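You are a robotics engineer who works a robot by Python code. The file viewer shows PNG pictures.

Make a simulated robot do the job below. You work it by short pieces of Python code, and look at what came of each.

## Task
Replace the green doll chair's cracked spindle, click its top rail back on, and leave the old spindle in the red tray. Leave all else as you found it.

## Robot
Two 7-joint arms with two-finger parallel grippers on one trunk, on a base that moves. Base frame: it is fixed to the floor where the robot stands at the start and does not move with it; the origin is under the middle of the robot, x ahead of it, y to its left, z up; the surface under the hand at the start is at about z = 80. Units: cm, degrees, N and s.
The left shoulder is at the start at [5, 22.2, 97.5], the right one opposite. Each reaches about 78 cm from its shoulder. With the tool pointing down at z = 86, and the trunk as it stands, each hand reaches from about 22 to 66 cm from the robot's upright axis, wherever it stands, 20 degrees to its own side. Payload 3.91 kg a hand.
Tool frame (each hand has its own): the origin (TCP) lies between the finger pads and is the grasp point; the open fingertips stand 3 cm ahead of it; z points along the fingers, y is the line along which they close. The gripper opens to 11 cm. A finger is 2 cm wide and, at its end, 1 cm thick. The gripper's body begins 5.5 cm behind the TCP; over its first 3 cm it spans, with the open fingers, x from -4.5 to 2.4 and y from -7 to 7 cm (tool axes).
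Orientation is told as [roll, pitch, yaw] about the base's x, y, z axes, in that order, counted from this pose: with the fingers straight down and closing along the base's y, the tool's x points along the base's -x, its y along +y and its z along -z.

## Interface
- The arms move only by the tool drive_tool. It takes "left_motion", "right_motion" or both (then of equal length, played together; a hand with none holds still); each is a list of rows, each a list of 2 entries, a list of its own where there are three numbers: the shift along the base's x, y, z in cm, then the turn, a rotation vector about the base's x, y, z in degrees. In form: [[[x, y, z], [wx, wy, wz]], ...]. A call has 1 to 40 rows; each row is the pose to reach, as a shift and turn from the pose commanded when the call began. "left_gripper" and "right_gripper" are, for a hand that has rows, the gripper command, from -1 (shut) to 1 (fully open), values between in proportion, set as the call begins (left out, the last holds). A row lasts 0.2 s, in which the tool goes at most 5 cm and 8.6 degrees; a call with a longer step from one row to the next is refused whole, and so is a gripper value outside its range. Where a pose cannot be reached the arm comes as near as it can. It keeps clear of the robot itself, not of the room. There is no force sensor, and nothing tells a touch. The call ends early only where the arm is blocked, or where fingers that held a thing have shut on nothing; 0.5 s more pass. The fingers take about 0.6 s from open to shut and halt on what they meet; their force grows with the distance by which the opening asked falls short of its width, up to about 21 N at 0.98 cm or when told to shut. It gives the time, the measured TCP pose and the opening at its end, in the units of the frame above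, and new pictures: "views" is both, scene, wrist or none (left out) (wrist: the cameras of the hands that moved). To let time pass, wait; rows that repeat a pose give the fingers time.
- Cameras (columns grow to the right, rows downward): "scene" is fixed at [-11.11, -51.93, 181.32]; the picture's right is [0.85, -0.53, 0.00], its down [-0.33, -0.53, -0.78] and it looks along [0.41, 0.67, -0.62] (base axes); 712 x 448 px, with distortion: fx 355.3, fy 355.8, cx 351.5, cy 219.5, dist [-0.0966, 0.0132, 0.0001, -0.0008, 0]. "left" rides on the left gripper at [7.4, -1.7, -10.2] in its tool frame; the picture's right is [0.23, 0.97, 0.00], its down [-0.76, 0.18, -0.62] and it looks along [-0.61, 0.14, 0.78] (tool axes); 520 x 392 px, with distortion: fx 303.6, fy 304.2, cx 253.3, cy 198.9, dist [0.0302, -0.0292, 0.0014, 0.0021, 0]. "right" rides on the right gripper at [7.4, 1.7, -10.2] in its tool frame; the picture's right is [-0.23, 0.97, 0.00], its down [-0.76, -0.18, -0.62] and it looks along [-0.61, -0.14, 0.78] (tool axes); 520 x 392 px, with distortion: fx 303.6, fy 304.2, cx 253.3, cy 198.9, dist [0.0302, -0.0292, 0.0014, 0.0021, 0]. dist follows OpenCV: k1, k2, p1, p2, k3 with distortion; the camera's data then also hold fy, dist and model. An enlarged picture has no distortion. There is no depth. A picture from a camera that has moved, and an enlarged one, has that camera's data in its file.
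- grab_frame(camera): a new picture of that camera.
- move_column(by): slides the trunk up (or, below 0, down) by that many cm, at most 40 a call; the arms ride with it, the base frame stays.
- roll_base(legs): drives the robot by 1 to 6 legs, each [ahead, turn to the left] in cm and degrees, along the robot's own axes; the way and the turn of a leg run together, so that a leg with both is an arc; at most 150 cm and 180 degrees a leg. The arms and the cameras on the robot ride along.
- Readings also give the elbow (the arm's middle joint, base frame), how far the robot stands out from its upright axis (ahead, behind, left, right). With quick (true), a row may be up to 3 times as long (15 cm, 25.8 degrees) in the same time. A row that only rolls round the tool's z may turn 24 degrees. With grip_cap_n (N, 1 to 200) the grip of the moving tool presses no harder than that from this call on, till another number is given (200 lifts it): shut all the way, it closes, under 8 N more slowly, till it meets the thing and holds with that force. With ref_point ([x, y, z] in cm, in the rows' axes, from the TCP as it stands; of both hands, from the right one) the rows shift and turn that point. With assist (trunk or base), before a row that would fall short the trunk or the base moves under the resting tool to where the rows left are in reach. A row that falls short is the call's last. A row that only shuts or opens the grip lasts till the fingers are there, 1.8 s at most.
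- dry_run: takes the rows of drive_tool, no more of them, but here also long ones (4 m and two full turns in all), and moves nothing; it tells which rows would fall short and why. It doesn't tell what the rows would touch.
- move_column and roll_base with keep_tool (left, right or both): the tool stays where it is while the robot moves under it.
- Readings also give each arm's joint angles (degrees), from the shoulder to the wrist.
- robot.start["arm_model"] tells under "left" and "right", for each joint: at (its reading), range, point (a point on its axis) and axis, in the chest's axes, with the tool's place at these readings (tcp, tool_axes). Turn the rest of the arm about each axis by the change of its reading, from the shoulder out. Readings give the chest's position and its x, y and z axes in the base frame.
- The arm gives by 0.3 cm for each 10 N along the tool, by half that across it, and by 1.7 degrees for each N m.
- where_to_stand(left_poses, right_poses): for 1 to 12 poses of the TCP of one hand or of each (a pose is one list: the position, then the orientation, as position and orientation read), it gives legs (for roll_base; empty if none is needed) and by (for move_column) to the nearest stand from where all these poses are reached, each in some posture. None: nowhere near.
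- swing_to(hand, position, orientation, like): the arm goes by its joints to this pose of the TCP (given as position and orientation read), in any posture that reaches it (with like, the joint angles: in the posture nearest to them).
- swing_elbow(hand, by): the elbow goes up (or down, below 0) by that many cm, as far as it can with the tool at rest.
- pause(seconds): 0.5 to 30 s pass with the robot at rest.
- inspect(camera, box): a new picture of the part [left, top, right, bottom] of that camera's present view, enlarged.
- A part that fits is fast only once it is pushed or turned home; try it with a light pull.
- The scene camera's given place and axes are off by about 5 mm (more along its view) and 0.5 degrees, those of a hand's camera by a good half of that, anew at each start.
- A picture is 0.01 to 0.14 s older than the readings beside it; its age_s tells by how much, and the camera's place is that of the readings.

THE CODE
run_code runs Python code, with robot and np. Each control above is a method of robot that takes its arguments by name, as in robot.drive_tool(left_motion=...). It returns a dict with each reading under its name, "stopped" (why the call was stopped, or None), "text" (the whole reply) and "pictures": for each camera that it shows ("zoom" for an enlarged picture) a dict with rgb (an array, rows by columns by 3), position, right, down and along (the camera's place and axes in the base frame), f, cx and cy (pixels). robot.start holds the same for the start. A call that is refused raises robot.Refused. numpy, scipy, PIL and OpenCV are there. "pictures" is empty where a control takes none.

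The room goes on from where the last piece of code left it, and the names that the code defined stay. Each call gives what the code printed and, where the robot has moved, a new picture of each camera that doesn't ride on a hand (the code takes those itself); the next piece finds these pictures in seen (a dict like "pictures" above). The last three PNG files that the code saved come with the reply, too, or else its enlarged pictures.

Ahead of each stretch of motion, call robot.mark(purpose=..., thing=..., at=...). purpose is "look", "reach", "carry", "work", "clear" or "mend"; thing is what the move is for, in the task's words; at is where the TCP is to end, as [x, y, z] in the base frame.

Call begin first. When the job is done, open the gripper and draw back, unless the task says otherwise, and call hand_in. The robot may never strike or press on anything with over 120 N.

Request:
begin()

```text
The code runs in /workdir/runs/start0.
time: 0.0
left_position: [42.76, 9.67, 112.21]
left_orientation: [0.0, -0.1, -0.1]
left_grip_width: 10.98
left_joint angles: [134.8, 16.7, -95.8, 62.6, -53.4, 115.2, -127.9]
left_elbow: [25.75, 28.56, 118.12]
right_position: [38.41, -26.11, 113.86]
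right_orientation: [0.1, 0.0, 0.1]
right_grip_width: 11.0
right_joint angles: [-18.5, 146.7, 45.8, 75.4, -39.1, 110.4, -151.9]
right_elbow: [14.6, -37.47, 121.55]
trunk travel left (down, up): [-21.7, 26.6]
robot x, y, heading: [0.35, -0.09, 0.0]
stands out: [47.5, 29.3, 35.5, 44.8]
chest position: [-0.06, -0.01, 97.35]
chest axes: [[1.0, 0.0, 0.0], [0.0, 1.0, 0.0], [0.0, 0.0, 1.0]]
at 0 s; pictures: scene
```

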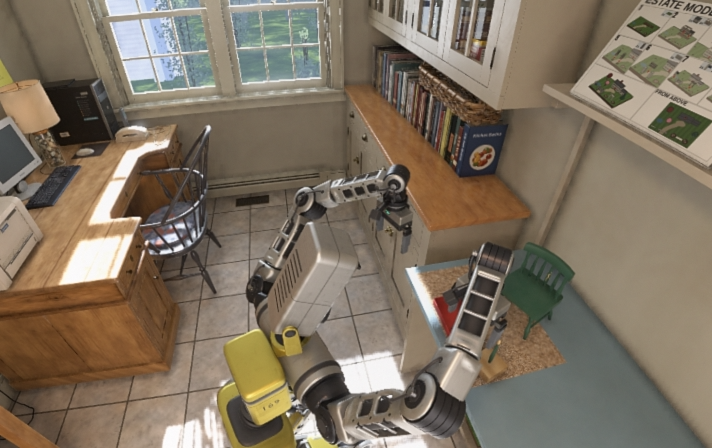

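```python
from PIL import Image
import cv2, json
def save(p,name):
    Image.fromarray(p['rgb']).save(name)
z=robot.inspect(camera='scene',box=[400,220,620,400])
print(z['text'])
save(z['pictures']['zoom'],'z.png')
for c in ['left','right']:
    r=robot.grab_frame(camera=c)
    save(r['pictures'][c],c+'.png')
    print({k:v for k,v in r['pictures'][c].items() if k!='rgb'})
print(robot.start.keys())
print(robot.start['arm_model'])
```

```text
2.29 times; it has an f, cx and cy of its own
{'position': array([ 35.39,   7.9 , 122.4 ]), 'right': array([-2.278e-01,  9.737e-01,  2.000e-04]), 'down': array([0.7607, 0.1778, 0.6243]), 'along': array([ 0.6078,  0.1423, -0.7812]), 'f': 303.6, 'cx': 253.3, 'cy': 198.9, 'fy': 304.2, 'dist': array([ 0.0302, -0.0292,  0.0014,  0.0021,  0.    ]), 'model': 'radial', 'age_s': 0.099}
{'position': array([ 31.06, -24.23, 124.14]), 'right': array([2.268e-01, 9.739e-01, 5.000e-04]), 'down': array([ 0.7607, -0.1774,  0.6244]), 'along': array([ 0.6082, -0.1413, -0.7812]), 'f': 303.6, 'cx': 253.3, 'cy': 198.9, 'fy': 304.2, 'dist': array([ 0.0302, -0.0292,  0.0014,  0.0021,  0.    ]), 'model': 'radial', 'age_s': 0.096}
dict_keys(['stopped', 'text', 'time', 'left_position', 'left_orientation', 'left_grip_width', 'left_joint angles', 'left_elbow', 'right_position', 'right_orientation', 'right_grip_width', 'right_joint angles', 'right_elbow', 'trunk travel left (down, up)', 'robot x, y, heading', 'stands out', 'chest position', 'chest axes', 'pictures', 'arm_model'])
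{'left': {'at': [134.82, 16.67, -95.82, 62.62, -53.35, 115.16, -127.88], 'range': [[-66.0, 170.0], [-23.0, 147.0], [-147.0, 147.0], [2.0, 144.0], [-164.0, 164.0], [-115.0, 115.0], [-172.0, 172.0]], 'point': [[5.0, 15.78, 0.0], [5.0, 22.22, 0.0], [11.07, 24.79, 6.03], [25.77, 28.86, 20.35], [31.85, 23.66, 25.35], [42.73, 9.67, 33.68], [42.73, 9.67, 28.18]], 'axis': [[0.0, -1.0, 0.0], [-0.7049, 0.0, 0.7093], [-0.6795, -0.2869, -0.6753], [0.6806, 0.0971, -0.7261], [-0.5557, 0.7144, -0.4253], [0.7893, 0.614, 0.0], [-0.0001, 0.0001, 1.0]], 'slides': [False, False, False, False, False, False, False], 'tcp': [42.73, 9.67, 14.68], 'tool_axes': [[-1.0, 0.0, -0.0001], [0.0, 1.0, -0.0001], [0.0001, -0.0001, -1.0]]}, 'right': {'at': [-18.51, 146.67, 45.84, 75.36, -39.06, 110.36, -151.93], 'range': [[-66.0, 170.0], [-23.0, 147.0], [-147.0, 147.0], [2.0, 144.0], [-164.0, 164.0], [-115.0, 115.0], [-172.0, 172.0]], 'point': [[5.0, -15.78, 0.0], [5.0, -22.22, 0.0], [7.37, -27.13, 7.07], [14.47, -37.38, 23.88], [22.21, -34.68, 28.55], [38.41, -26.04, 35.36], [38.41, -26.04, 29.86]], 'axis': [[0.0, -1.0, 0.0], [-0.9483, 0.0, 0.3175], [0.2653, -0.5494, 0.7923], [-0.5588, 0.582, 0.5907], [0.8273, 0.4411, 0.348], [-0.4705, 0.8824, 0.0], [0.0, 0.0001, -1.0]], 'slides': [False, False, False, False, False, False, False], 'tcp': [38.41, -26.04, 16.36], 'tool_axes': [[-1.0, 0.0001, 0.0], [0.0001, 1.0, 0.0001], [0.0, 0.0001, -1.0]]}}
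at 0 s; pictures: z.png, left.png, right.png
```

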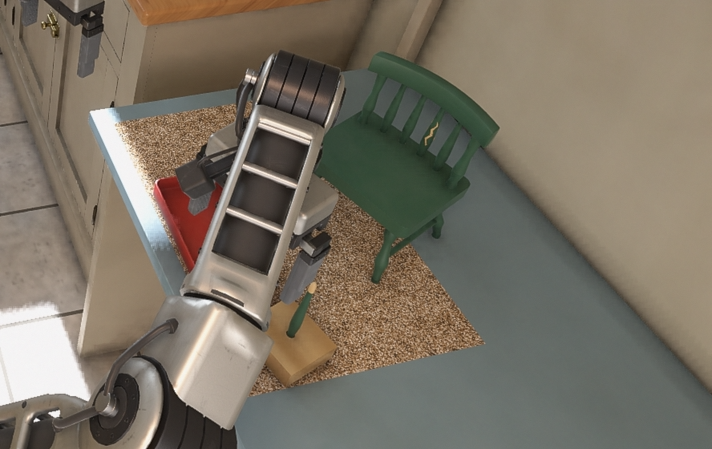

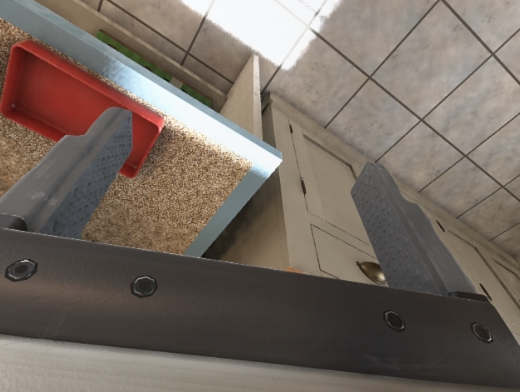

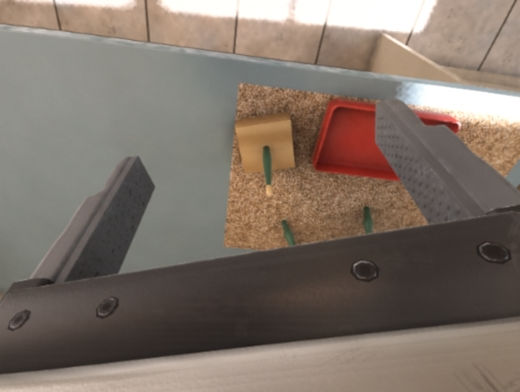

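```python
P={}
def zoom(cam,box,name):
    z=robot.inspect(camera=cam,box=box)
    p=z['pictures']['zoom']; P[name]=p
    save(p,name+'.png')
    print(name,{k:v for k,v in p.items() if k!='rgb'},p['rgb'].shape)
    return p
zoom('scene',[490,230,610,306],'s_back')
zoom('scene',[470,275,590,351],'s_seat')
zoom('scene',[435,320,555,396],'s_block')
print({k:v for k,v in robot.start['pictures']['scene'].items() if k!='rgb'})
```

```text
s_back {'position': array([-11.11, -51.93, 181.32]), 'right': array([ 0.8499, -0.527 ,  0.    ]), 'down': array([-0.3272, -0.5277, -0.7839]), 'along': array([ 0.4131,  0.6662, -0.6209]), 'f': 1882.3, 'cx': -745.9, 'cy': -47.2, 'age_s': 0.102} (449, 712, 3)
s_seat {'position': array([-11.11, -51.93, 181.32]), 'right': array([ 0.8499, -0.527 ,  0.    ]), 'down': array([-0.3272, -0.5277, -0.7839]), 'along': array([ 0.4131,  0.6662, -0.6209]), 'f': 1894.4, 'cx': -641.1, 'cy': -297.6, 'age_s': 0.102} (449, 712, 3)
s_block {'position': array([-11.11, -51.93, 181.32]), 'right': array([ 0.8499, -0.527 ,  0.    ]), 'down': array([-0.3272, -0.5277, -0.7839]), 'along': array([ 0.4131,  0.6662, -0.6209]), 'f': 1869.9, 'cx': -435.7, 'cy': -535.7, 'age_s': 0.102} (449, 712, 3)
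{'position': array([-11.11, -51.93, 181.32]), 'right': array([ 0.8499, -0.527 ,  0.    ]), 'down': array([-0.3272, -0.5277, -0.7839]), 'along': array([ 0.4131,  0.6662, -0.6209]), 'f': 355.3, 'cx': 351.5, 'cy': 219.5, 'fy': 355.8, 'dist': array([-0.0966,  0.0132,  0.0001, -0.0008,  0.    ]), 'model': 'radial', 'age_s': 0.102}
at 0 s; pictures: s_back.png, s_seat.png, s_block.png
```

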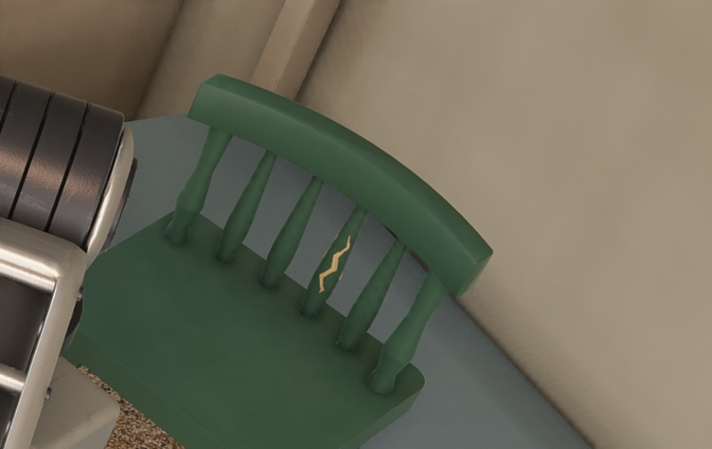

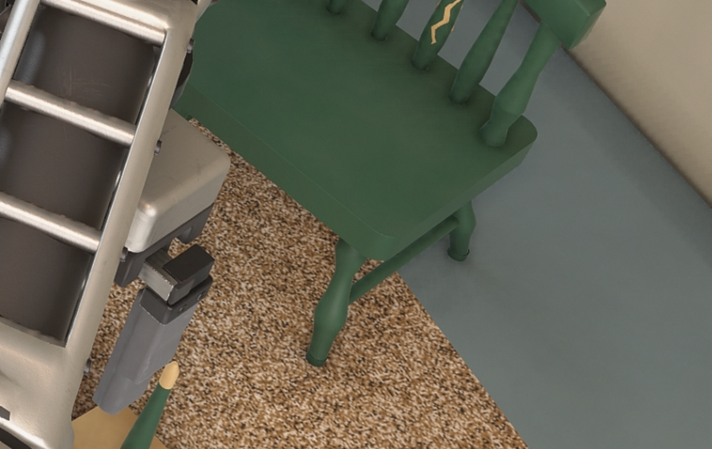

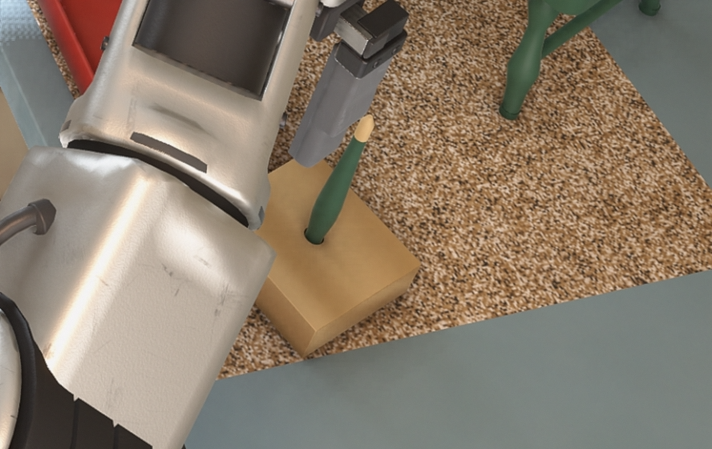

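```python
zoom('right',[200,105,330,203],'r_block')
zoom('right',[220,70,480,266],'r_all')
zoom('left',[0,20,300,246],'l_all')
```

```text
r_block {'position': array([ 31.06, -24.23, 124.14]), 'right': array([2.268e-01, 9.739e-01, 5.000e-04]), 'down': array([ 0.7607, -0.1774,  0.6244]), 'along': array([ 0.6082, -0.1413, -0.7812]), 'f': 1216.6, 'cx': 213.6, 'cy': 375.1, 'age_s': 0.096} (392, 520, 3)
r_all {'position': array([ 31.06, -24.23, 124.14]), 'right': array([2.268e-01, 9.739e-01, 5.000e-04]), 'down': array([ 0.7607, -0.1774,  0.6244]), 'along': array([ 0.6082, -0.1413, -0.7812]), 'f': 609.2, 'cx': 68.3, 'cy': 257.4, 'age_s': 0.096} (392, 520, 3)
l_all {'position': array([ 35.39,   7.9 , 122.4 ]), 'right': array([-2.278e-01,  9.737e-01,  2.000e-04]), 'down': array([0.7607, 0.1778, 0.6243]), 'along': array([ 0.6078,  0.1423, -0.7812]), 'f': 522.7, 'cx': 439.7, 'cy': 310.4, 'age_s': 0.099} (392, 520, 3)
at 0 s; pictures: r_block.png, r_all.png, l_all.png
```

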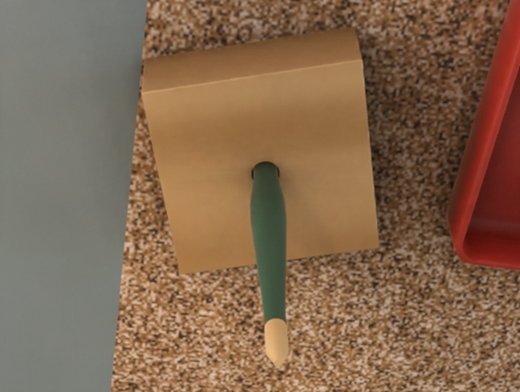

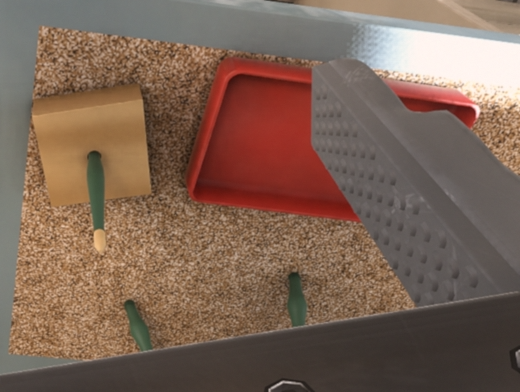

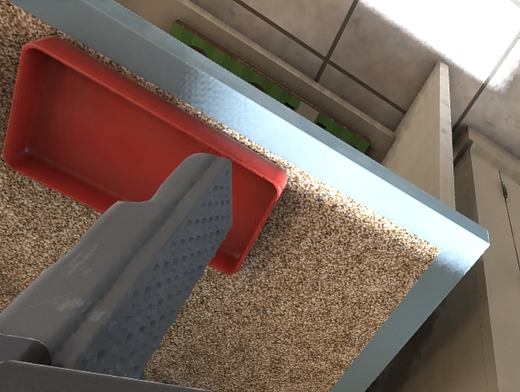

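```python
def ray(p,u,v):
    if isinstance(p,str): p=P[p]
    if 'dist' in p:
        K=np.array([[p['f'],0,p['cx']],[0,p['fy'],p['cy']],[0,0,1.]])
        x,y=cv2.undistortPoints(np.array([[[u,v]]],float),K,np.array(p['dist'],float))[0,0]
    else:
        x=(u-p['cx'])/p['f']; y=(v-p['cy'])/p['f']
    d=np.array(p['right'])*x+np.array(p['down'])*y+np.array(p['along'])
    return np.array(p['position'],float),d/np.linalg.norm(d)
def proj(p,X):
    if isinstance(p,str): p=P[p]
    X=np.atleast_2d(X)-np.array(p['position'])
    c=np.stack([X@np.array(p['right']),X@np.array(p['down']),X@np.array(p['along'])],1)
    if 'dist' in p:
        K=np.array([[p['f'],0,p['cx']],[0,p['fy'],p['cy']],[0,0,1.]])
        return cv2.projectPoints(c,np.zeros(3),np.zeros(3),K,np.array(p['dist'],float))[0][:,0].squeeze()
    return np.stack([p['cx']+p['f']*c[:,0]/c[:,2],p['cy']+p['f']*c[:,1]/c[:,2]],1).squeeze()
def tri(*obs):
    A=np.zeros((3,3));b=np.zeros(3);R=[ray(*o) for o in obs]
    for o,d in R:
        M=np.eye(3)-np.outer(d,d);A+=M;b+=M@o
    X=np.linalg.solve(A,b)
    return X,[round(float(np.linalg.norm(np.cross(X-o,d))),2) for o,d in R]
def onz(p,u,v,z):
    o,d=ray(p,u,v);return o+d*(z-o[2])/d[2]
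np.set_printoptions(precision=2,suppress=True)
print('tip',tri(('s_block',369,115),('r_block',278,364)))
print('tenon base',tri(('s_block',360,140),('r_block',276,325)))
print('hole',tri(('s_block',314,236),('r_block',265,173)))
print('block corner near-right top',tri(('s_block',314,333),('r_block',142,92)))
print('block corner far-right top',tri(('s_block',421,265),('r_block',180,274)))
print('block corner near-right bottom',tri(('s_block',303,358),('r_block',145,60)))
print('foot FR',tri(('s_block',509,113),('r_all',130,304)))
P['s0']=robot.start['pictures']['scene']
P['l0']=robot.grab_frame(camera='left')['pictures']['left']
P['r0']=robot.grab_frame(camera='right')['pictures']['right']
print('table corner',tri(('s0',406,269),('l0',282,155)))
print('mat corner',tri(('s0',567,363),('r0',224,247)))
for n,uv in dict(FR=(130,304),FL=(294,276)).items(): print(n,onz('r_all',*uv,80))
print('BR',onz('s_seat',458,254,80), 'FR',onz('s_seat',316,359,80))
for uv in [(222,62),(190,199),(478,103)]: print('tray',onz('r_all',*uv,82.5))
for uv in [(22,45),(3,160),(288,175),(238,273)]: print('tray l',onz('l_all',*uv,82.5))
```

```text
tip (array([ 52.81, -27.4 ,  95.83]), [0.25, 0.25])
tenon base (array([ 53.16, -27.42,  93.32]), [0.3, 0.3])
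hole (array([ 53.34, -27.4 ,  83.46]), [0.28, 0.28])
block corner near-right top (array([ 49.28, -31.08,  83.03]), [0.31, 0.31])
block corner far-right top (array([ 56.88, -31.63,  83.65]), [0.3, 0.3])
block corner near-right bottom (array([ 49.35, -31.11,  80.2 ]), [0.27, 0.27])
foot FR (array([ 70.73, -27.56,  81.53]), [0.29, 0.29])
table corner (array([57.12, 17.64, 81.94]), [0.37, 0.37])
mat corner (array([ 75.48, -40.95,  80.8 ]), [0.31, 0.31])
FR [ 72.55 -27.61  80.  ]
FL [ 72.51 -11.83  80.  ]
BR [ 85.65 -27.26  80.  ] FR [ 71.65 -27.29  80.  ]
tray [ 48.94 -17.39  82.5 ]
tray [ 59.81 -20.75  82.5 ]
tray [56.24  0.54 82.5 ]
tray l [ 50.05 -18.48  82.5 ]
tray l [ 59.44 -22.09  82.5 ]
tray l [55.57  0.02 82.5 ]
tray l [66.37 -3.99 82.5 ]
at 0 s; pictures: none, as the robot has not moved
```

```python
for z in [92,94,96,98]:
    print(z,[onz('s_back',*uv,z)[:2] for uv in [(175,238),(226,257),(269,283),(310,312),(347,345),(381,386)]])
    print('   seat',[onz('s_seat',*uv,z)[:2] for uv in [(385,240),(540,130),(190,88)]])
for z in [106,108,110,112,114]:
    print(z,[onz('s_back',*uv,z)[:2] for uv in [(203,82),(219,73),(477,264),(493,251)]])
print('table edge',[onz('r0',*uv,80) for uv in [(0,25),(235,54),(520,92)]],[onz('l0',*uv,80) for uv in [(282,155),(30,0),(195,255)]])
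print('table edge s',[onz('s0',*uv,80) for uv in [(406,269),(470,420),(570,280),(712,420),(520,252)]])
print('mat',[onz('r0',*uv,80) for uv in [(239,84),(224,247)]],[onz('l0',*uv,80) for uv in [(252,165),(184,253)]])
zoom('scene',[380,100,712,309],'s_wide')
zoom('scene',[200,230,546,448],'s_base')
```

```text
92 [array([ 83.  , -12.27]), array([ 84.36, -15.03]), array([ 84.75, -17.84]), array([ 84.81, -20.64]), array([ 84.38, -23.43]), array([ 83.26, -26.38])]
   seat [array([ 71.56, -27.46]), array([ 86.19, -27.47]), array([ 71.22, -14.44])]
94 [array([ 80.89, -13.16]), array([ 82.22, -15.86]), array([ 82.6, -18.6]), array([ 82.66, -21.35]), array([ 82.24, -24.06]), array([ 81.15, -26.95])]
   seat [array([ 69.71, -28.01]), array([ 84.01, -28.01]), array([ 69.37, -15.28])]
96 [array([ 78.78, -14.05]), array([ 80.08, -16.69]), array([ 80.46, -19.36]), array([ 80.51, -22.05]), array([ 80.1, -24.7]), array([ 79.03, -27.52])]
   seat [array([ 67.86, -28.56]), array([ 81.83, -28.56]), array([ 67.53, -16.12])]
98 [array([ 76.68, -14.94]), array([ 77.95, -17.51]), array([ 78.31, -20.13]), array([ 78.37, -22.75]), array([ 77.96, -25.34]), array([ 76.92, -28.09])]
   seat [array([ 66.01, -29.11]), array([ 79.66, -29.11]), array([ 65.69, -16.96])]
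106 [array([ 80.33, -11.26]), array([ 81.83, -11.25]), array([ 80.33, -28.19]), array([ 81.96, -28.1 ])]
108 [array([ 77.9 , -12.34]), array([ 79.36, -12.33]), array([ 77.91, -28.82]), array([ 79.49, -28.73])]
110 [array([ 75.47, -13.42]), array([ 76.89, -13.41]), array([ 75.48, -29.45]), array([ 77.02, -29.37])]
112 [array([ 73.04, -14.5 ]), array([ 74.42, -14.49]), array([ 73.05, -30.08]), array([ 74.54, -30.  ])]
114 [array([ 70.62, -15.58]), array([ 71.95, -15.57]), array([ 70.62, -30.71]), array([ 72.07, -30.63])]
table edge [array([ 30.25, -57.41,  80.  ]), array([ 40.61, -28.98,  80.  ]), array([54.87,  9.73, 80.  ])] [array([58.58, 18.05, 80.  ]), array([ 45.22, -16.83,  80.  ]), array([85.75,  7.15, 80.  ])]
table edge s [array([58.02, 18.99, 80.  ]), array([ 37.28, -35.85,  80.  ]), array([108.96, -20.67,  80.  ]), array([ 96.14, -78.27,  80.  ]), array([104.99,   0.72,  80.  ])]
mat [array([ 44.55, -29.46,  80.  ]), array([ 76.74, -41.25,  80.  ])] [array([61.5, 13.8, 80. ]), array([85.64,  4.85, 80.  ])]
s_wide {'position': array([-11.11, -51.93, 181.32]), 'right': array([ 0.85, -0.53,  0.  ]), 'down': array([-0.33, -0.53, -0.78]), 'along': array([ 0.41,  0.67, -0.62]), 'f': 666.9, 'cx': -53.7, 'cy': 256.8, 'age_s': 0.102} (449, 712, 3)
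s_base {'position': array([-11.11, -51.93, 181.32]), 'right': array([ 0.85, -0.53,  0.  ]), 'down': array([-0.33, -0.53, -0.78]), 'along': array([ 0.41,  0.67, -0.62]), 'f': 678.0, 'cx': 309.0, 'cy': -20.1, 'age_s': 0.102} (449, 712, 3)
at 0 s; pictures: s_wide.png, s_base.png
```

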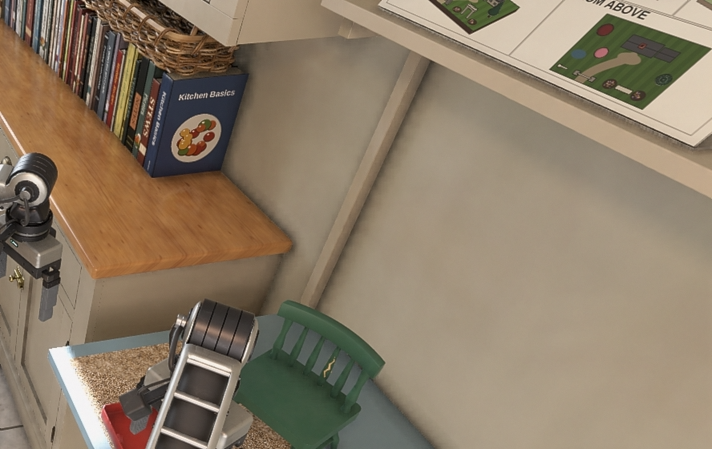

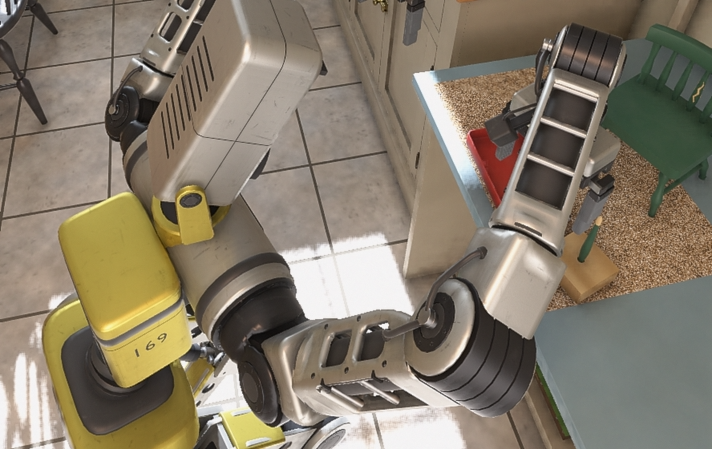

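```python
zoom('scene',[270,330,457,448],'s_base2')
zoom('left',[40,0,340,226],'l_under')
zoom('right',[200,0,520,241],'r_under')
print('leg foot',onz('s_base',404,277,0),onz('l0',257,56,0),onz('r0',383,33,0))
print(tri(('s_base',404,277),('l0',257,56),('r0',383,33)))
```

```text
s_base2 {'position': array([-11.11, -51.93, 181.32]), 'right': array([ 0.85, -0.53,  0.  ]), 'down': array([-0.33, -0.53, -0.78]), 'along': array([ 0.41,  0.67, -0.62]), 'f': 1238.8, 'cx': 310.6, 'cy': -388.4, 'age_s': 0.102} (449, 712, 3)
l_under {'position': array([ 35.39,   7.9 , 122.4 ]), 'right': array([-0.23,  0.97,  0.  ]), 'down': array([0.76, 0.18, 0.62]), 'along': array([ 0.61,  0.14, -0.78]), 'f': 525.2, 'cx': 370.6, 'cy': 344.7, 'age_s': 0.099} (392, 520, 3)
r_under {'position': array([ 31.06, -24.23, 124.14]), 'right': array([0.23, 0.97, 0.  ]), 'down': array([ 0.76, -0.18,  0.62]), 'along': array([ 0.61, -0.14, -0.78]), 'f': 491.7, 'cx': 86.8, 'cy': 323.5, 'age_s': 0.096} (392, 520, 3)
leg foot [61.99 15.96  0.  ] [63.78 15.93  0.  ] [63.45 16.43  0.  ]
(array([63.54, 16.51, -1.52]), [0.88, 0.75, 0.48])
at 0 s; pictures: s_base2.png, l_under.png, r_under.png
```

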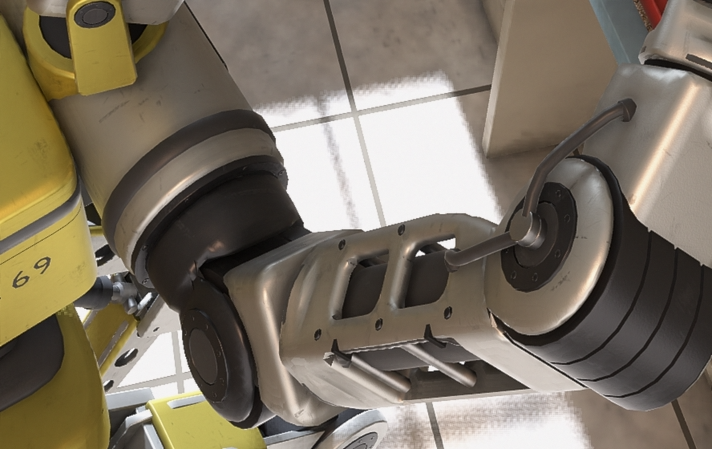

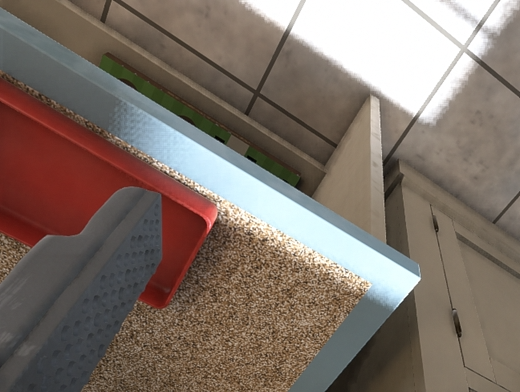

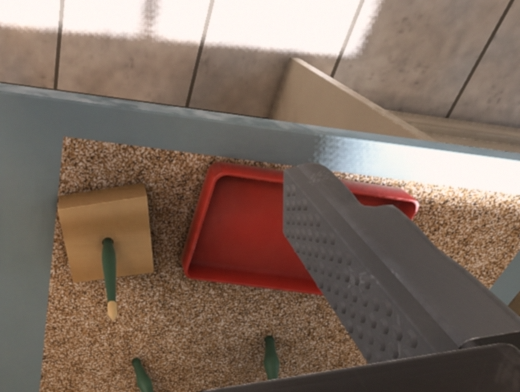

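```python
n=np.array([0.936,-0.352,0]); t=np.array([0.352,0.936,0])
def onplane(p,u,v,p0,nn):
    o,d=ray(p,u,v); return o+d*((p0-o)@nn)/(d@nn)
f0=onz('l_under',371,95,0);print(f0,f0@n)
for uv in [(325,170),(335,148),(301,180)]:
    X=onplane('l_under',*uv,f0,t);print(X,X@n)
# shelf edge from scene
for z in [10,20,30,40]:
    print(z,onz('s_base',537,373,z)@n,onz('s_base',565,448,z)@n, onz('l_under',325,170,z)@n,onz('l_under',335,148,z)@n,onz('r_under',420,112,z)@n)
for z in [0,8,16]: print('wheel',onz('s_base2',387,425,z))
for L,Rr in [([[84.5,-19.4,104,0,0,-90]],[[73,-19.4,95,0,0,0],[84.5,-20.7,100,0,0,90]]),
             ([[84.5,-19.4,104,0,-30,-90]],[[73,-19.4,91,90,0,0]])]:
    print(robot.where_to_stand(left_poses=L,right_poses=Rr)['text'])
```

```text
[63.32 14.54  0.  ] 54.14539060205093
[81.43  7.73  0.83] 73.50114821052325
[77.75  9.12 -4.68] 69.56496561290668
[ 98.97   1.14 -33.1 ] 92.23212514871436
10 73.54503194863834 72.65262746786851 70.24693485743981 65.03437529851828 59.07458905618814
20 69.71216760421629 68.871853041773 66.69687303738289 61.948064328899214 57.1932618215475
30 65.87930325979424 65.09107861567747 63.14681121732596 58.861753359280144 55.31193458690689
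40 62.046438915372214 61.31030418958195 59.596749397269036 55.77544238966109 53.43060735226624
wheel [28.91 -6.07  0.  ]
wheel [27.15 -8.1   8.  ]
wheel [ 25.38 -10.12  16.  ]
legs: None
by: None
legs: [[0.0, -36.9], [37.5, 0.0], [0.0, 21.9]]
by: 10.0
at 0 s; pictures: scene
```

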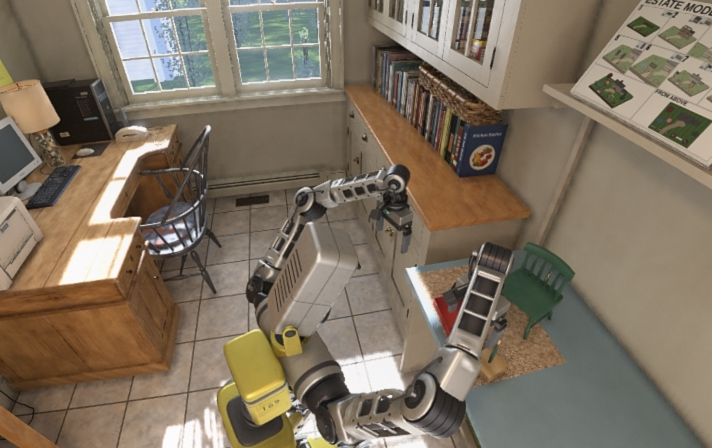

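```python
from scipy.spatial.transform import Rotation as Rot, Slerp
from scipy.optimize import least_squares
AM=robot.start['arm_model']
R0=np.diag([-1.,1,-1])
def ori2R(o): return Rot.from_euler('xyz',o,degrees=True).as_matrix()@R0
def R2ori(R): return Rot.from_matrix(R@R0.T).as_euler('xyz',degrees=True)
def rodr(a,th):
    K=np.array([[0,-a[2],a[1]],[a[2],0,-a[0]],[-a[1],a[0],0]]);return np.eye(3)+np.sin(th)*K+(1-np.cos(th))*K@K
def fk(h,q):
    m=AM[h];R=np.eye(3);p=np.zeros(3);pts=[]
    for i in range(7):
        a=np.array(m['axis'][i]);a=a/np.linalg.norm(a);c=np.array(m['point'][i])
        pts.append(R@c+p)
        Ri=rodr(a,np.radians(q[i]-m['at'][i]))
        p=R@(c-Ri@c)+p;R=R@Ri
    return R@np.array(m['tcp'])+p,R@np.array(m['tool_axes']).T,np.array(pts)
def ik(h,pos,R,stand,q0,w=0.002):
    x,y,hd,zc=stand;Rb=Rot.from_euler('z',hd,degrees=True).as_matrix()
    pl=Rb.T@(np.array(pos)-[x,y,zc]);Rl=Rb.T@R
    rg=np.array(AM[h]['range']);mid=rg.mean(1);half=(rg[:,1]-rg[:,0])/2
    def f(q):
        p,Rq,_=fk(h,q)
        return np.r_[p-pl,20*Rot.from_matrix(Rq@Rl.T).as_rotvec(),w*(q-q0)*0.3,0.08*((q-mid)/half)**3]
    s=least_squares(f,np.clip(q0,rg[:,0]+.01,rg[:,1]-.01),bounds=(rg[:,0],rg[:,1]),max_nfev=60)
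    q=s.x;err=np.linalg.norm(s.fun[:6]);marg=np.minimum(q-rg[:,0],rg[:,1]-q).min()
    return q,err,marg,(Rb@fk(h,q)[2].T).T+[x,y,zc]
print(robot.dry_run(left_motion=[[[12,-10,-22],[0,0,-70]]],right_motion=[[[12,20,-32],[0,-45,0]]]))
for nn in [90,95,100]: print('shelf',onplane('s0',543,90,n*nn,n),onplane('s0',712,187,n*nn,n))
print('counter',onz('s0',430,230,90),onz('s0',531,212,90),onz('s0',531,212,90)@n)
print('table back',onz('s_back',590,445,80)@n,onz('s_back',470,312,80)@n)
print('bracket',onplane('s_wide',372,32,n*109,n))
```

```text
{'stopped': None, 'text': 'left hand would fall short: row 1 (row 1: joint 7 at its end (1 is at the shoulder); short by 8.6 cm and 23.0 degrees; another posture of the arm reaches the last pose; with assist the robot looks for a place from which the rows are in reach)\nright hand would fall short: row 1 (row 1: joint 1, 2 at its end (1 is at the shoulder); short by 6.7 cm and 7.0 degrees; another posture of the arm reaches the last pose; with assist the robot looks for a place from which the rows are in reach)', 'left hand would fall short': 'row 1 (row 1: joint 7 at its end (1 is at the shoulder); short by 8.6 cm and 23.0 degrees; another posture of the arm reaches the last pose; with assist the robot looks for a place from which the rows are in reach)', 'right hand would fall short': 'row 1 (row 1: joint 1, 2 at its end (1 is at the shoulder); short by 6.7 cm and 7.0 degrees; another posture of the arm reaches the last pose; with assist the robot looks for a place from which the rows are in reach)', 'pictures': {}}
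shelf [100.07  10.41 146.01] [ 79.58 -44.08 146.56]
shelf [106.84  14.21 143.86] [ 85.1  -43.61 144.45]
shelf [113.61  18.   141.71] [ 90.62 -43.13 142.33]
counter [72.84 23.7  90.  ] [119.11   9.19  90.  ] 108.25483840024927
table back 108.09703075226106 108.196915371186
bracket [120.5   10.75 137.28]
at 0 s; pictures: scene
```

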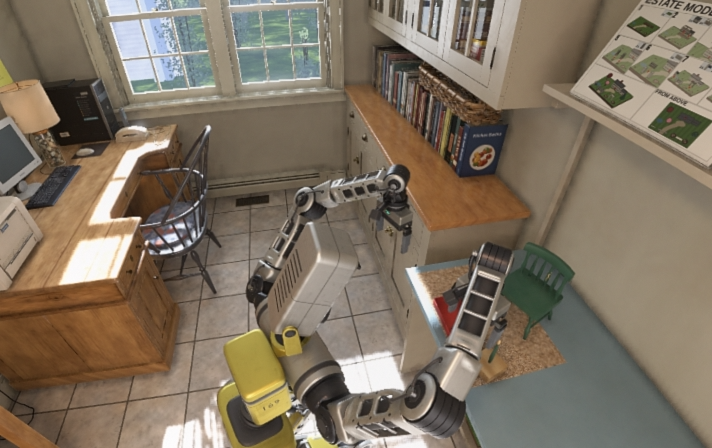

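```python
def legs2pose(legs):
    x=y=h=0
    for a,tn in legs:
        th=np.radians(tn)
        if abs(th)<1e-6: dx,dy=a,0
        else: dx,dy=a*np.sin(th)/th,a*(1-np.cos(th))/th
        x+=dx*np.cos(h)-dy*np.sin(h);y+=dx*np.sin(h)+dy*np.cos(h);h+=th
    return np.array([x,y,np.degrees(h)])
for X in [84.5,92,100,110,125]:
    r=robot.where_to_stand(right_poses=[[X,-19.4,106,0,0,-90]])
    print(X,r['legs'],r['by'], None if r['legs'] is None else (legs2pose(r['legs']),legs2pose(r['legs'])[:2]@n[:2]))
for uv in [(140,295),(165,325),(110,390),(200,395),(387,425)]:
    print(uv,[onplane('s_base2',*uv,np.array([0,y,0]),np.array([0,1,0])) for y in [-15,-8,0,8]])
zoom('scene',[200,300,436,448],'s_base3')
```

```text
84.5 [[30.0, 0.0], [0.0, 15.0]] 10.0 (array([30.,  0., 15.]), np.float64(28.080000000000002))
92 [[30.0, 0.0], [0.0, 30.0]] 20.0 (array([30.,  0., 30.]), np.float64(28.080000000000002))
100 [[30.0, 0.0], [0.0, 60.0]] 20.0 (array([30.,  0., 60.]), np.float64(28.080000000000002))
110 None None None
125 None None None
(140, 295) [array([ -1.58, -15.  ,  94.42]), array([ 0.23, -8.  , 77.95]), array([ 2.29,  0.  , 59.13]), array([ 4.36,  8.  , 40.3 ])]
(165, 325) [array([ -0.25, -15.  ,  87.98]), array([ 1.81, -8.  , 70.28]), array([ 4.16,  0.  , 50.06]), array([ 6.52,  8.  , 29.84])]
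(110, 390) [array([ -4.97, -15.  ,  83.4 ]), array([-3.8 , -8.  , 64.85]), array([-2.47,  0.  , 43.63]), array([-1.14,  8.  , 22.42])]
(200, 395) [array([  1.57, -15.  ,  72.67]), array([ 3.97, -8.  , 52.08]), array([ 6.72,  0.  , 28.54]), array([9.47, 8.  , 5.  ])]
(387, 425) [array([ 21.12, -15.  ,  35.3 ]), array([27.23, -8.  ,  7.62]), array([ 34.21,   0.  , -24.01]), array([ 41.2 ,   8.  , -55.64])]
s_base3 {'position': array([-11.11, -51.93, 181.32]), 'right': array([ 0.85, -0.53,  0.  ]), 'down': array([-0.33, -0.53, -0.78]), 'along': array([ 0.41,  0.67, -0.62]), 'f': 989.0, 'cx': 455.8, 'cy': -225.2, 'age_s': 0.102} (449, 712, 3)
at 0 s; pictures: scene, s_base3.png
```

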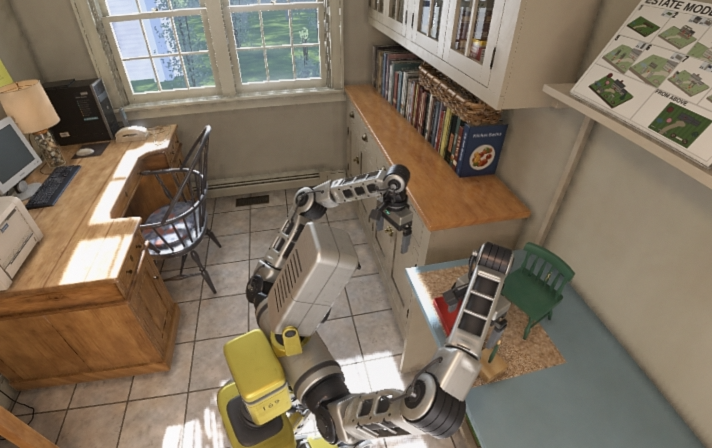

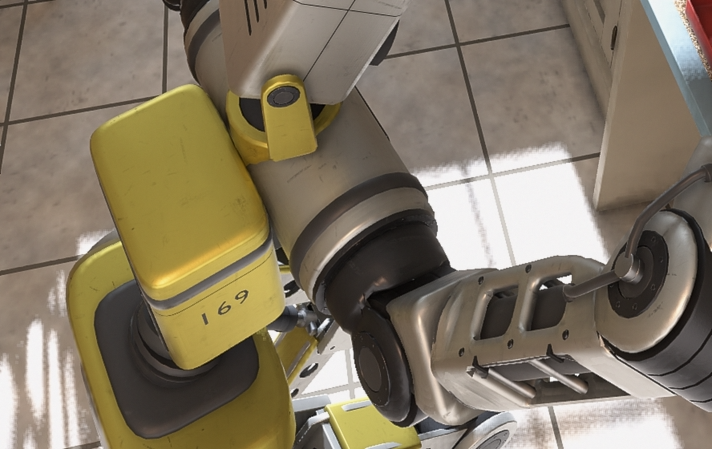

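```python
def Rz(a): return Rot.from_euler('z',a,degrees=True).as_matrix()
def Ry(a): return Rot.from_euler('y',a,degrees=True).as_matrix()
def Rx(a): return Rot.from_euler('x',a,degrees=True).as_matrix()
def RT(th,az): return Rz(az)@Ry(-th)@Rz(180)@R0
RL=Rz(90)@R0
def at(pt,R,d): return np.array(pt,float)-d*R[:,2]
for leg,zc in [([29,-22],113.4),([30,-24],117.4)]:
    st=np.r_[legs2pose([leg]),zc];print('stand',st,st[:2]@n[:2])
    q=np.array(AM['left']['at'])
    for nm,p,R in [('pre',[84.8,-19.4,112],RL),('grip',[84.8,-19.4,105.5],RL),('aside',[84.8,0,112],RL)]:
        q,e,m,pts=ik('left',p,R,st,q);print(' L',nm,q.round(),round(e,2),round(m),pts[3].round())
    for q0 in [np.array([40,40,-20,100,0,0,0.]),np.array([-18,140,45,90,-39,50,0.])]:
        q=q0
        for nm,p,R,d in [('view',[72,-19.4,102],RT(60,0),3),('seat',[81,-19.4,93],RT(60,0),3),('sp',[84.8,-20.6,100],RT(60,0),2),('sp up',[84.8,-20.6,104],RT(60,0),2),('tray',[58.7,-8,82],RT(-22,60),2),('block60',[53.5,-27.4,91],RT(60,60),2),('block60pre',[53.5,-27.4,91],RT(60,60),9),('block30',[53.5,-27.4,91],RT(60,30),2),('block0',[53.5,-27.4,91],RT(60,0),2)]:
            q,e,m,pts=ik('right',at(p,R,d),R,st,q);print(' R',nm,q.round(),round(e,2),round(m),pts[3].round(),pts[5].round())
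print(robot.dry_run(left_motion=[[[0,0,-20],[0,0,0]]],right_motion=[[[0,0,-20],[0,0,0]]])['text'])
```

```text
stand [ 28.29  -5.5  -22.   113.4 ] 28.417739340573746
 L pre [ 113.    2. -106.   34.  -65.  101.  -37.] 0.0 14 [ 67.   2. 125.]
 L grip [ 107.    7. -104.   46.  -70.   94.  -31.] 0.0 21 [ 68.   4. 122.]
 L aside [ 122.   40. -108.   75.  -68.  100.  -35.] 0.0 15 [ 67.  22. 125.]
 R view [ 93.  23. -94. 127.  31. -81. -91.] 0.0 17 [ 47. -48. 115.] [ 53. -19. 113.]
 R seat [ 78.  17. -95. 103.  17. -66. -97.] 0.0 40 [ 48. -45. 107.] [ 62. -19. 104.]
 R sp [  86.   14.  -90.   94.   29.  -62. -106.] 0.0 37 [ 50. -44. 111.] [ 67. -21. 111.]
 R sp up [  91.   14.  -89.   95.   36.  -63. -108.] 0.0 37 [ 50. -44. 114.] [ 67. -21. 115.]
 R tray [  80.  -18. -104.   78.   88.  -99. -164.] 0.0 5 [ 54. -28. 108.] [ 63.  -1. 101.]
 R block60 [ 101.   74. -131.  132.  -40.   20.  -79.] 0.0 12 [ 23. -58. 114.] [ 44. -43. 101.]
 R block60pre [  80.   91. -100.  131.  -43.   40.  -77.] 0.0 13 [ 15. -56. 113.] [ 41. -48. 105.]
 R block30 [ -13.   62.  -17.  144. -127.   34.   -2.] 1.79 0 [ 14. -52.  99.] [ 39. -38. 100.]
 R block0 [ -42.  -23.   -8.  144. -157.   48.  -50.] 5.49 0 [ 13. -11.  92.] [ 37. -27.  95.]
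 R view [ -66.  147.   68.  132. -145.   57.   99.] 4.59 0 [ 41. -51. 123.] [ 52. -25. 114.]
 R seat [ -66.  147.   54.  119. -157.   34.  104.] 11.24 0 [ 41. -51. 123.] [ 57. -31. 109.]
 R sp [ -66.  147.   61.  112. -145.   32.   91.] 10.68 0 [ 41. -51. 123.] [ 60. -31. 113.]
 R sp up [ -66.  147.   66.  111. -139.   35.   85.] 9.62 0 [ 41. -51. 123.] [ 61. -31. 116.]
 R tray [-66. 147.  58. 133. -86.  48.  12.] 22.03 0 [ 41. -51. 123.] [ 51. -27. 110.]
 R block60 [-66. 110.  33. 132. -21.  17. -96.] 0.0 0 [ 24. -58. 117.] [ 44. -43. 102.]
 R block60pre [-32.  85.  14. 131. -48.  43. -72.] 0.0 13 [ 14. -56. 111.] [ 41. -48. 105.]
 R block30 [ -20.   23.    3.  144. -120.   68.  -31.] 1.79 0 [ 13. -36.  87.] [ 39. -38. 100.]
 R block0 [ -42.  -23.   -8.  144. -157.   48.  -50.] 5.49 0 [ 13. -11.  92.] [ 37. -27.  95.]
stand [ 29.13  -6.19 -24.   117.4 ] 29.445554209826053
 L pre [ 113.   12. -108.   53.  -65.   94.  -28.] 0.0 21 [ 70.   5. 128.]
 L grip [ 105.   15. -105.   59.  -72.   89.  -25.] 0.0 26 [ 71.   6. 125.]
 L aside [ 118.   48. -106.   85.  -72.   97.  -31.] 0.0 18 [ 69.  24. 127.]
 R view [ 85.  20. -95. 126.  22. -82. -91.] 0.0 18 [ 47. -48. 115.] [ 53. -19. 113.]
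 R seat [ 71.  14. -95. 100.  10. -65. -98.] 0.0 37 [ 48. -44. 108.] [ 62. -19. 104.]
 R sp [  79.   11.  -90.   93.   23.  -62. -106.] 0.0 34 [ 50. -44. 112.] [ 67. -21. 111.]
 R sp up [  85.   12.  -89.   94.   29.  -63. -107.] 0.0 35 [ 50. -44. 115.] [ 67. -21. 115.]
 R tray [  71.  -21. -105.   73.   81.  -99. -166.] 0.0 2 [ 53. -28. 108.] [ 63.  -1. 101.]
 R block60 [  99.   66. -138.  128.  -16.   14. -107.] 0.0 9 [ 26. -58. 118.] [ 44. -43. 101.]
 R block60pre [  75.   86. -104.  129.  -43.   35.  -84.] 0.0 15 [ 16. -57. 116.] [ 41. -48. 105.]
 R block30 [  58.   74. -106.  144.  -11.  -25. -113.] 0.0 0 [ 21. -58. 112.] [ 38. -36. 101.]
 R block0 [  57.   49. -120.  144.  -33.  -80.  -85.] 2.5 0 [ 31. -55. 105.] [ 36. -27.  99.]
 R view [ -66.  147.   62.  133. -152.   51.  103.] 6.74 0 [ 41. -52. 127.] [ 52. -28. 116.]
 R seat [ -66.  147.   50.  121. -163.   31.  108.] 14.11 0 [ 41. -52. 127.] [ 56. -33. 112.]
 R sp [ -66.  147.   58.  115. -151.   29.   97.] 13.17 0 [ 41. -52. 127.] [ 59. -33. 115.]
 R sp up [ -66.  147.   62.  114. -146.   32.   91.] 11.82 0 [ 41. -52. 127.] [ 60. -32. 118.]
 R tray [-66. 147.  53. 135. -90.  43.  12.] 24.56 0 [ 41. -52. 127.] [ 50. -29. 112.]
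 R block60 [ -63.  133.   15.  128. -122.  -23.    6.] 0.0 3 [ 34. -56. 125.] [ 44. -43. 102.]
 R block60pre [ -43.  131.   -5.  129. -138.  -34.   20.] 0.0 15 [ 29. -55. 130.] [ 41. -48. 105.]
 R block30 [ -66.  105.   28.  144. -164.   13.   55.] 4.63 0 [ 21. -58. 119.] [ 39. -40. 105.]
 R block0 [ -66.  147.   37.  144. -164.   56.  116.] 8.59 0 [ 40. -52. 126.] [ 44. -31. 108.]
every row is in reach
at 0 s; pictures: scene
```

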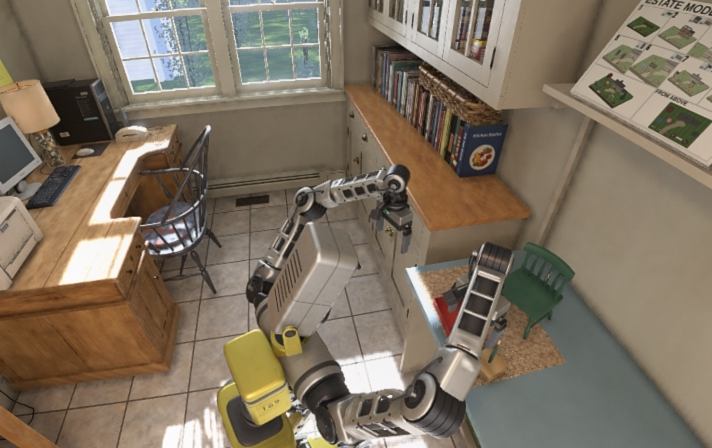

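```python
def simpath(h,st,q,p0,Ra,p1,Rb,N=8,w=0.02):
    sl=Slerp([0,1],Rot.from_matrix([Ra,Rb]));me=0;mm=999
    for s in np.linspace(0,1,N+1)[1:]:
        q,e,m,pts=ik(h,p0+(p1-p0)*s,sl(s).as_matrix(),st,q,w);me=max(me,e);mm=min(mm,m)
    return q,me,mm,pts
for leg,zc in [([29,-22],115.4),([30,-16],117.4)]:
    st=np.r_[legs2pose([leg]),zc];print('stand',st,st[:2]@n[:2])
    q=np.array(AM['left']['at'])
    for nm,p,R in [('pre',[84.8,-19.4,111],RL)]:
        q,e,m,pts=ik('left',p,R,st,q);print(' L',nm,q.round(),round(e,2),round(m),pts[3].round())
    Ra=RT(60,0);pa=at([81,-20.6,104],Ra,2)
    for qs in [np.array([85,12,-89,94,29,-63,-107.]),np.array([95,12,-89,94,-140,63,63.])]:
      qa,e,m,_=ik('right',pa,Ra,st,qs);print(' start',qa.round(),e)
      for az in [50,70,90]:
        Rb=RT(-22,az);pb=at([58.2,-9.3,82],Rb,2)
        q,e,m,pts=simpath('right',st,qa,pa,Ra,pb,Rb);print('  tray',az,q.round(),round(e,2),round(m),pts[3].round())
        Rc=RT(60,65);pc=at([53.5,-27.4,91],Rc,7)
        q,e,m,pts=simpath('right',st,q,pb,Rb,pc,Rc);print('     block',q.round(),round(e,2),round(m),pts[3].round())
        q,e,m,pts=simpath('right',st,q,pc,Rc,pa,Ra);print('     chair',q.round(),round(e,2),round(m),pts[3].round())
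```

```text
stand [ 28.29  -5.5  -22.   115.4 ] 28.417739340573746
 L pre [ 111.    5. -106.   40.  -66.   97.  -34.] 0.0 18 [ 67.   3. 126.]
 start [  88.   18.  -90.  105.   31.  -68. -104.] 6.506340449673827e-05
  tray 50 [  77.  -15. -105.   78.   89.  -97. -157.] 0.0 8 [ 54. -30. 109.]
     block [ 118.   78. -147.  126.  -28.   34.  -94.] 4.43 0 [ 20. -57. 117.]
     chair [ 123.    6. -128.  105.   39.  -46.  -67.] 0.0 2 [ 48. -39. 131.]
  tray 70 [  81.  -17. -109.   82.   87.  -95. -171.] 0.0 1 [ 54. -29. 110.]
     block [ 118.   78. -147.  126.  -28.   34.  -94.] 4.69 0 [ 20. -57. 117.]
     chair [ 123.    6. -128.  105.   39.  -46.  -67.] 0.0 2 [ 48. -39. 131.]
  tray 90 [  96.  -23. -121.   94.   90.  -78. -172.] 2.75 0 [ 54. -26. 117.]
     block [ 118.   78. -147.  126.  -28.   34.  -94.] 4.96 0 [ 20. -57. 117.]
     chair [ 123.    6. -128.  105.   39.  -46.  -67.] 0.0 2 [ 48. -39. 131.]
 start [  94.   18.  -96.  105. -147.   65.   82.] 0.00040539766056059434
  tray 50 [  81.  -16. -108.   78.  -87.   93.   23.] 0.0 7 [ 54. -29. 110.]
     block [ 68.  83. -92. 126. -43.  39. -81.] 0.01 10 [ 18. -57. 113.]
     chair [  74.   16.  -74.  105. -156.   75.   63.] 0.03 8 [ 48. -45. 108.]
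  tray 70 [  84.  -18. -112.   82.  -90.   91.    9.] 0.0 5 [ 54. -28. 112.]
     block [ 71.  83. -95. 126. -43.  39. -82.] 0.01 10 [ 18. -57. 113.]
     chair [  75.   17.  -75.  105. -155.   74.   64.] 0.04 9 [ 48. -45. 108.]
  tray 90 [  88.  -20. -115.   88.  -93.   87.   -4.] 0.0 3 [ 54. -27. 114.]
     block [ 74.  83. -99. 126. -42.  39. -82.] 0.01 11 [ 18. -57. 114.]
     chair [  76.   17.  -77.  105. -154.   74.   65.] 0.04 10 [ 48. -45. 109.]
stand [ 29.61  -4.16 -16.   117.4 ] 29.181361600257976
 L pre [ 106.   -9. -102.   26.  -70.   98.  -39.] 0.0 14 [ 66.   2. 125.]
 start [  84.   30.  -90.  114.   26.  -71. -101.] 0.00010360217836231518
  tray 50 [  74.   -5. -105.   87.   86.  -95. -150.] 0.0 18 [ 57. -30. 109.]
     block [  94.   96. -125.  128.  -39.   40.  -92.] 5.59 0 [ 19. -55. 116.]
     chair [  76.   29.  -81.  114. -156.   75.   72.] 0.08 8 [ 50. -46. 111.]
  tray 70 [  78.   -8. -110.   91.   83.  -94. -164.] 0.0 8 [ 57. -29. 111.]
     block [  94.   96. -125.  128.  -39.   40.  -92.] 5.86 0 [ 19. -55. 116.]
     chair [  76.   29.  -81.  114. -156.   75.   72.] 0.08 8 [ 50. -46. 111.]
  tray 90 [  93.  -16. -124.   97.   90.  -77. -172.] 0.96 0 [ 58. -25. 118.]
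     block [  94.   96. -125.  128.  -39.   40.  -92.] 6.14 0 [ 19. -55. 116.]
     chair [  76.   29.  -81.  114. -156.   75.   72.] 0.08 8 [ 50. -46. 111.]
 start [  90.   29.  -96.  114. -152.   69.   84.] 0.0005039932327450391
  tray 50 [  78.   -6. -109.   87.  -90.   91.   30.] 0.0 17 [ 57. -30. 111.]
     block [  79.   95. -111.  128.  -37.   39.  -94.] 0.02 5 [ 19. -55. 117.]
     chair [  71.   28.  -75.  114. -158.   76.   68.] 0.07 6 [ 50. -46. 109.]
  tray 70 [  81.   -9. -113.   91.  -93.   90.   16.] 0.0 14 [ 58. -29. 112.]
     block [  82.   95. -114.  128.  -38.   39.  -93.] 0.02 5 [ 19. -55. 117.]
     chair [  72.   28.  -77.  114. -158.   76.   69.] 0.07 6 [ 50. -46. 110.]
  tray 90 [  85.  -11. -117.   95.  -97.   87.    3.] 0.0 12 [ 58. -27. 114.]
     block [  86.   95. -117.  128.  -38.   39.  -93.] 0.02 6 [ 19. -55. 117.]
     chair [  74.   28.  -78.  114. -157.   76.   70.] 0.07 7 [ 50. -46. 110.]
at 0 s; pictures: none, as the robot has not moved
```

```python
st=np.r_[legs2pose([[30,-20]]),115.4];print(st,st[:2]@n[:2])
st0=np.array([0,0,0,97.4])
qr=np.array(AM['right']['at']);pr=np.array(robot.start['right_position'])
qk,e,m,_=simpath('right',st0,qr,pr,R0,pr-[0,0,18],R0);print(qk.round(),e)
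ql=np.array(AM['left']['at']);pl=np.array(robot.start['left_position'])
qlk,e,m,_=simpath('left',st0,ql,pl,R0,pl-[0,0,18],R0);print(qlk.round(),e)
def fkw(h,q,st):
    p,R,pts=fk(h,q);Rb=Rz(st[2]);o=np.array([st[0],st[1],st[3]]);return Rb@p+o,Rb@R,(Rb@pts.T).T+o
print('left after roll',fkw('left',qlk,st)[0])
Ra=RT(60,0)
qt,e,m,_=ik('right',[71,-19.4,104],Ra,st,np.array([90,25,-95,120,-150,75,88.]));print(qt.round(),e)
for q0 in [qr,qk]:
    for s in np.linspace(0,1,9):
        p,R,pts=fkw('right',q0+(qt-q0)*s,st);print(round(s,2),p.round(),R[:,2].round(1),(p+R@[7.4,1.7,-10.2]).round(),pts[3].round())
h=onz('r_block',265,173,83.2);print(h)
o,d=ray('r_block',278,365);print(o+d*(h[0]-o[0])/d[0])
h=onz('s_block',314,236,83.2);print(h)
o,d=ray('s_block',369,115);print(o+d*(h[0]-o[0])/d[0])
```

```text
[ 29.39  -5.18 -20.   115.4 ] 29.33764943601271
[ -26.  132.   41.  107.  -52.   86. -140.] 0.0006240853785126216
[ 123.   28. -103.   94.  -61.   91. -117.] 0.0011150597482248472
left after roll [ 72.88 -10.72 112.21]
[  98.   25. -101.  128. -151.   78.   95.] 0.0005561486171012783
0.0 [ 57. -43. 132.] [ 0.  0. -1.] [ 50. -39. 142.] [ 30. -45. 139.]
0.12 [ 49. -56. 129.] [ 0.1 -0.1 -1. ] [ 47. -48. 138.] [ 22. -49. 136.]
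0.25 [ 44. -64. 121.] [ 0.1 -0.1 -1. ] [ 47. -57. 130.] [ 17. -53. 129.]
0.38 [ 44. -66. 110.] [ 0.1 -0.1 -1. ] [ 50. -62. 121.] [ 16. -55. 121.]
0.5 [ 50. -63. 101.] [ 0.1 -0.1 -1. ] [ 56. -61. 112.] [ 20. -57. 114.]
0.62 [ 59. -56.  98.] [ 0.2 -0.1 -1. ] [ 64. -55. 109.] [ 26. -57. 110.]
0.75 [ 67. -44.  99.] [ 0.4 -0.2 -0.9] [ 69. -44. 111.] [ 35. -56. 109.]
0.88 [ 72. -31. 102.] [ 0.7 -0.2 -0.7] [ 70. -31. 114.] [ 43. -52. 113.]
1.0 [ 71. -19. 104.] [ 0.9  0.  -0.5] [ 66. -21. 116.] [ 49. -47. 119.]
0.0 [ 57. -43. 114.] [-0.  0. -1.] [ 50. -39. 124.] [ 29. -51. 134.]
0.12 [ 53. -52. 112.] [ 0.1 -0.1 -1. ] [ 49. -44. 122.] [ 22. -54. 130.]
0.25 [ 50. -57. 108.] [ 0.2 -0.1 -1. ] [ 51. -49. 117.] [ 18. -55. 123.]
0.38 [ 51. -57. 102.] [ 0.2 -0.1 -1. ] [ 54. -51. 113.] [ 18. -56. 116.]
0.5 [ 56. -53.  98.] [ 0.3 -0.  -0.9] [ 59. -49. 110.] [ 22. -57. 111.]
0.62 [ 62. -45.  97.] [ 0.4 -0.  -0.9] [ 65. -44. 109.] [ 29. -57. 108.]
0.75 [ 68. -36.  99.] [ 0.6 -0.  -0.8] [ 68. -36. 111.] [ 36. -55. 108.]
0.88 [ 71. -27. 102.] [ 0.7 -0.  -0.7] [ 68. -28. 114.] [ 44. -52. 112.]
1.0 [ 71. -19. 104.] [ 0.9  0.  -0.5] [ 66. -21. 116.] [ 49. -47. 119.]
[ 53.8 -27.5  83.2]
[ 53.8  -27.5   95.02]
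[ 53.18 -27.29  83.2 ]
[ 53.18 -27.2   94.92]
at 0 s; pictures: none, as the robot has not moved
```

```python
def pose(p,R): return [float(x) for x in np.r_[p,R2ori(R)]]
Ls=[pose([84.8,-19.4,105.5],RL),pose([84.8,-19.4,110],RL)]
Rs=[pose(at([81,-19.4,93],Ra,3),Ra),pose(at([58.2,-9.3,83],RT(-22,60),2),RT(-22,60)),pose(at([53.5,-27.4,91],RT(60,60),2),RT(60,60))]
for kw in [dict(left_poses=Ls),dict(left_poses=Ls,right_poses=Rs)]:
    r=robot.where_to_stand(**kw);print(r['text'],None if r['legs'] is None else legs2pose(r['legs']))
```

```text
legs: [[0.0, -26.6], [33.54, 0.0], [0.0, -3.4]]
by: 20.0 [ 29.99 -15.02 -30.  ]
legs: [[30.0, 0.0], [0.0, -30.0]]
by: 20.0 [ 30.   0. -30.]
at 0 s; pictures: scene
```

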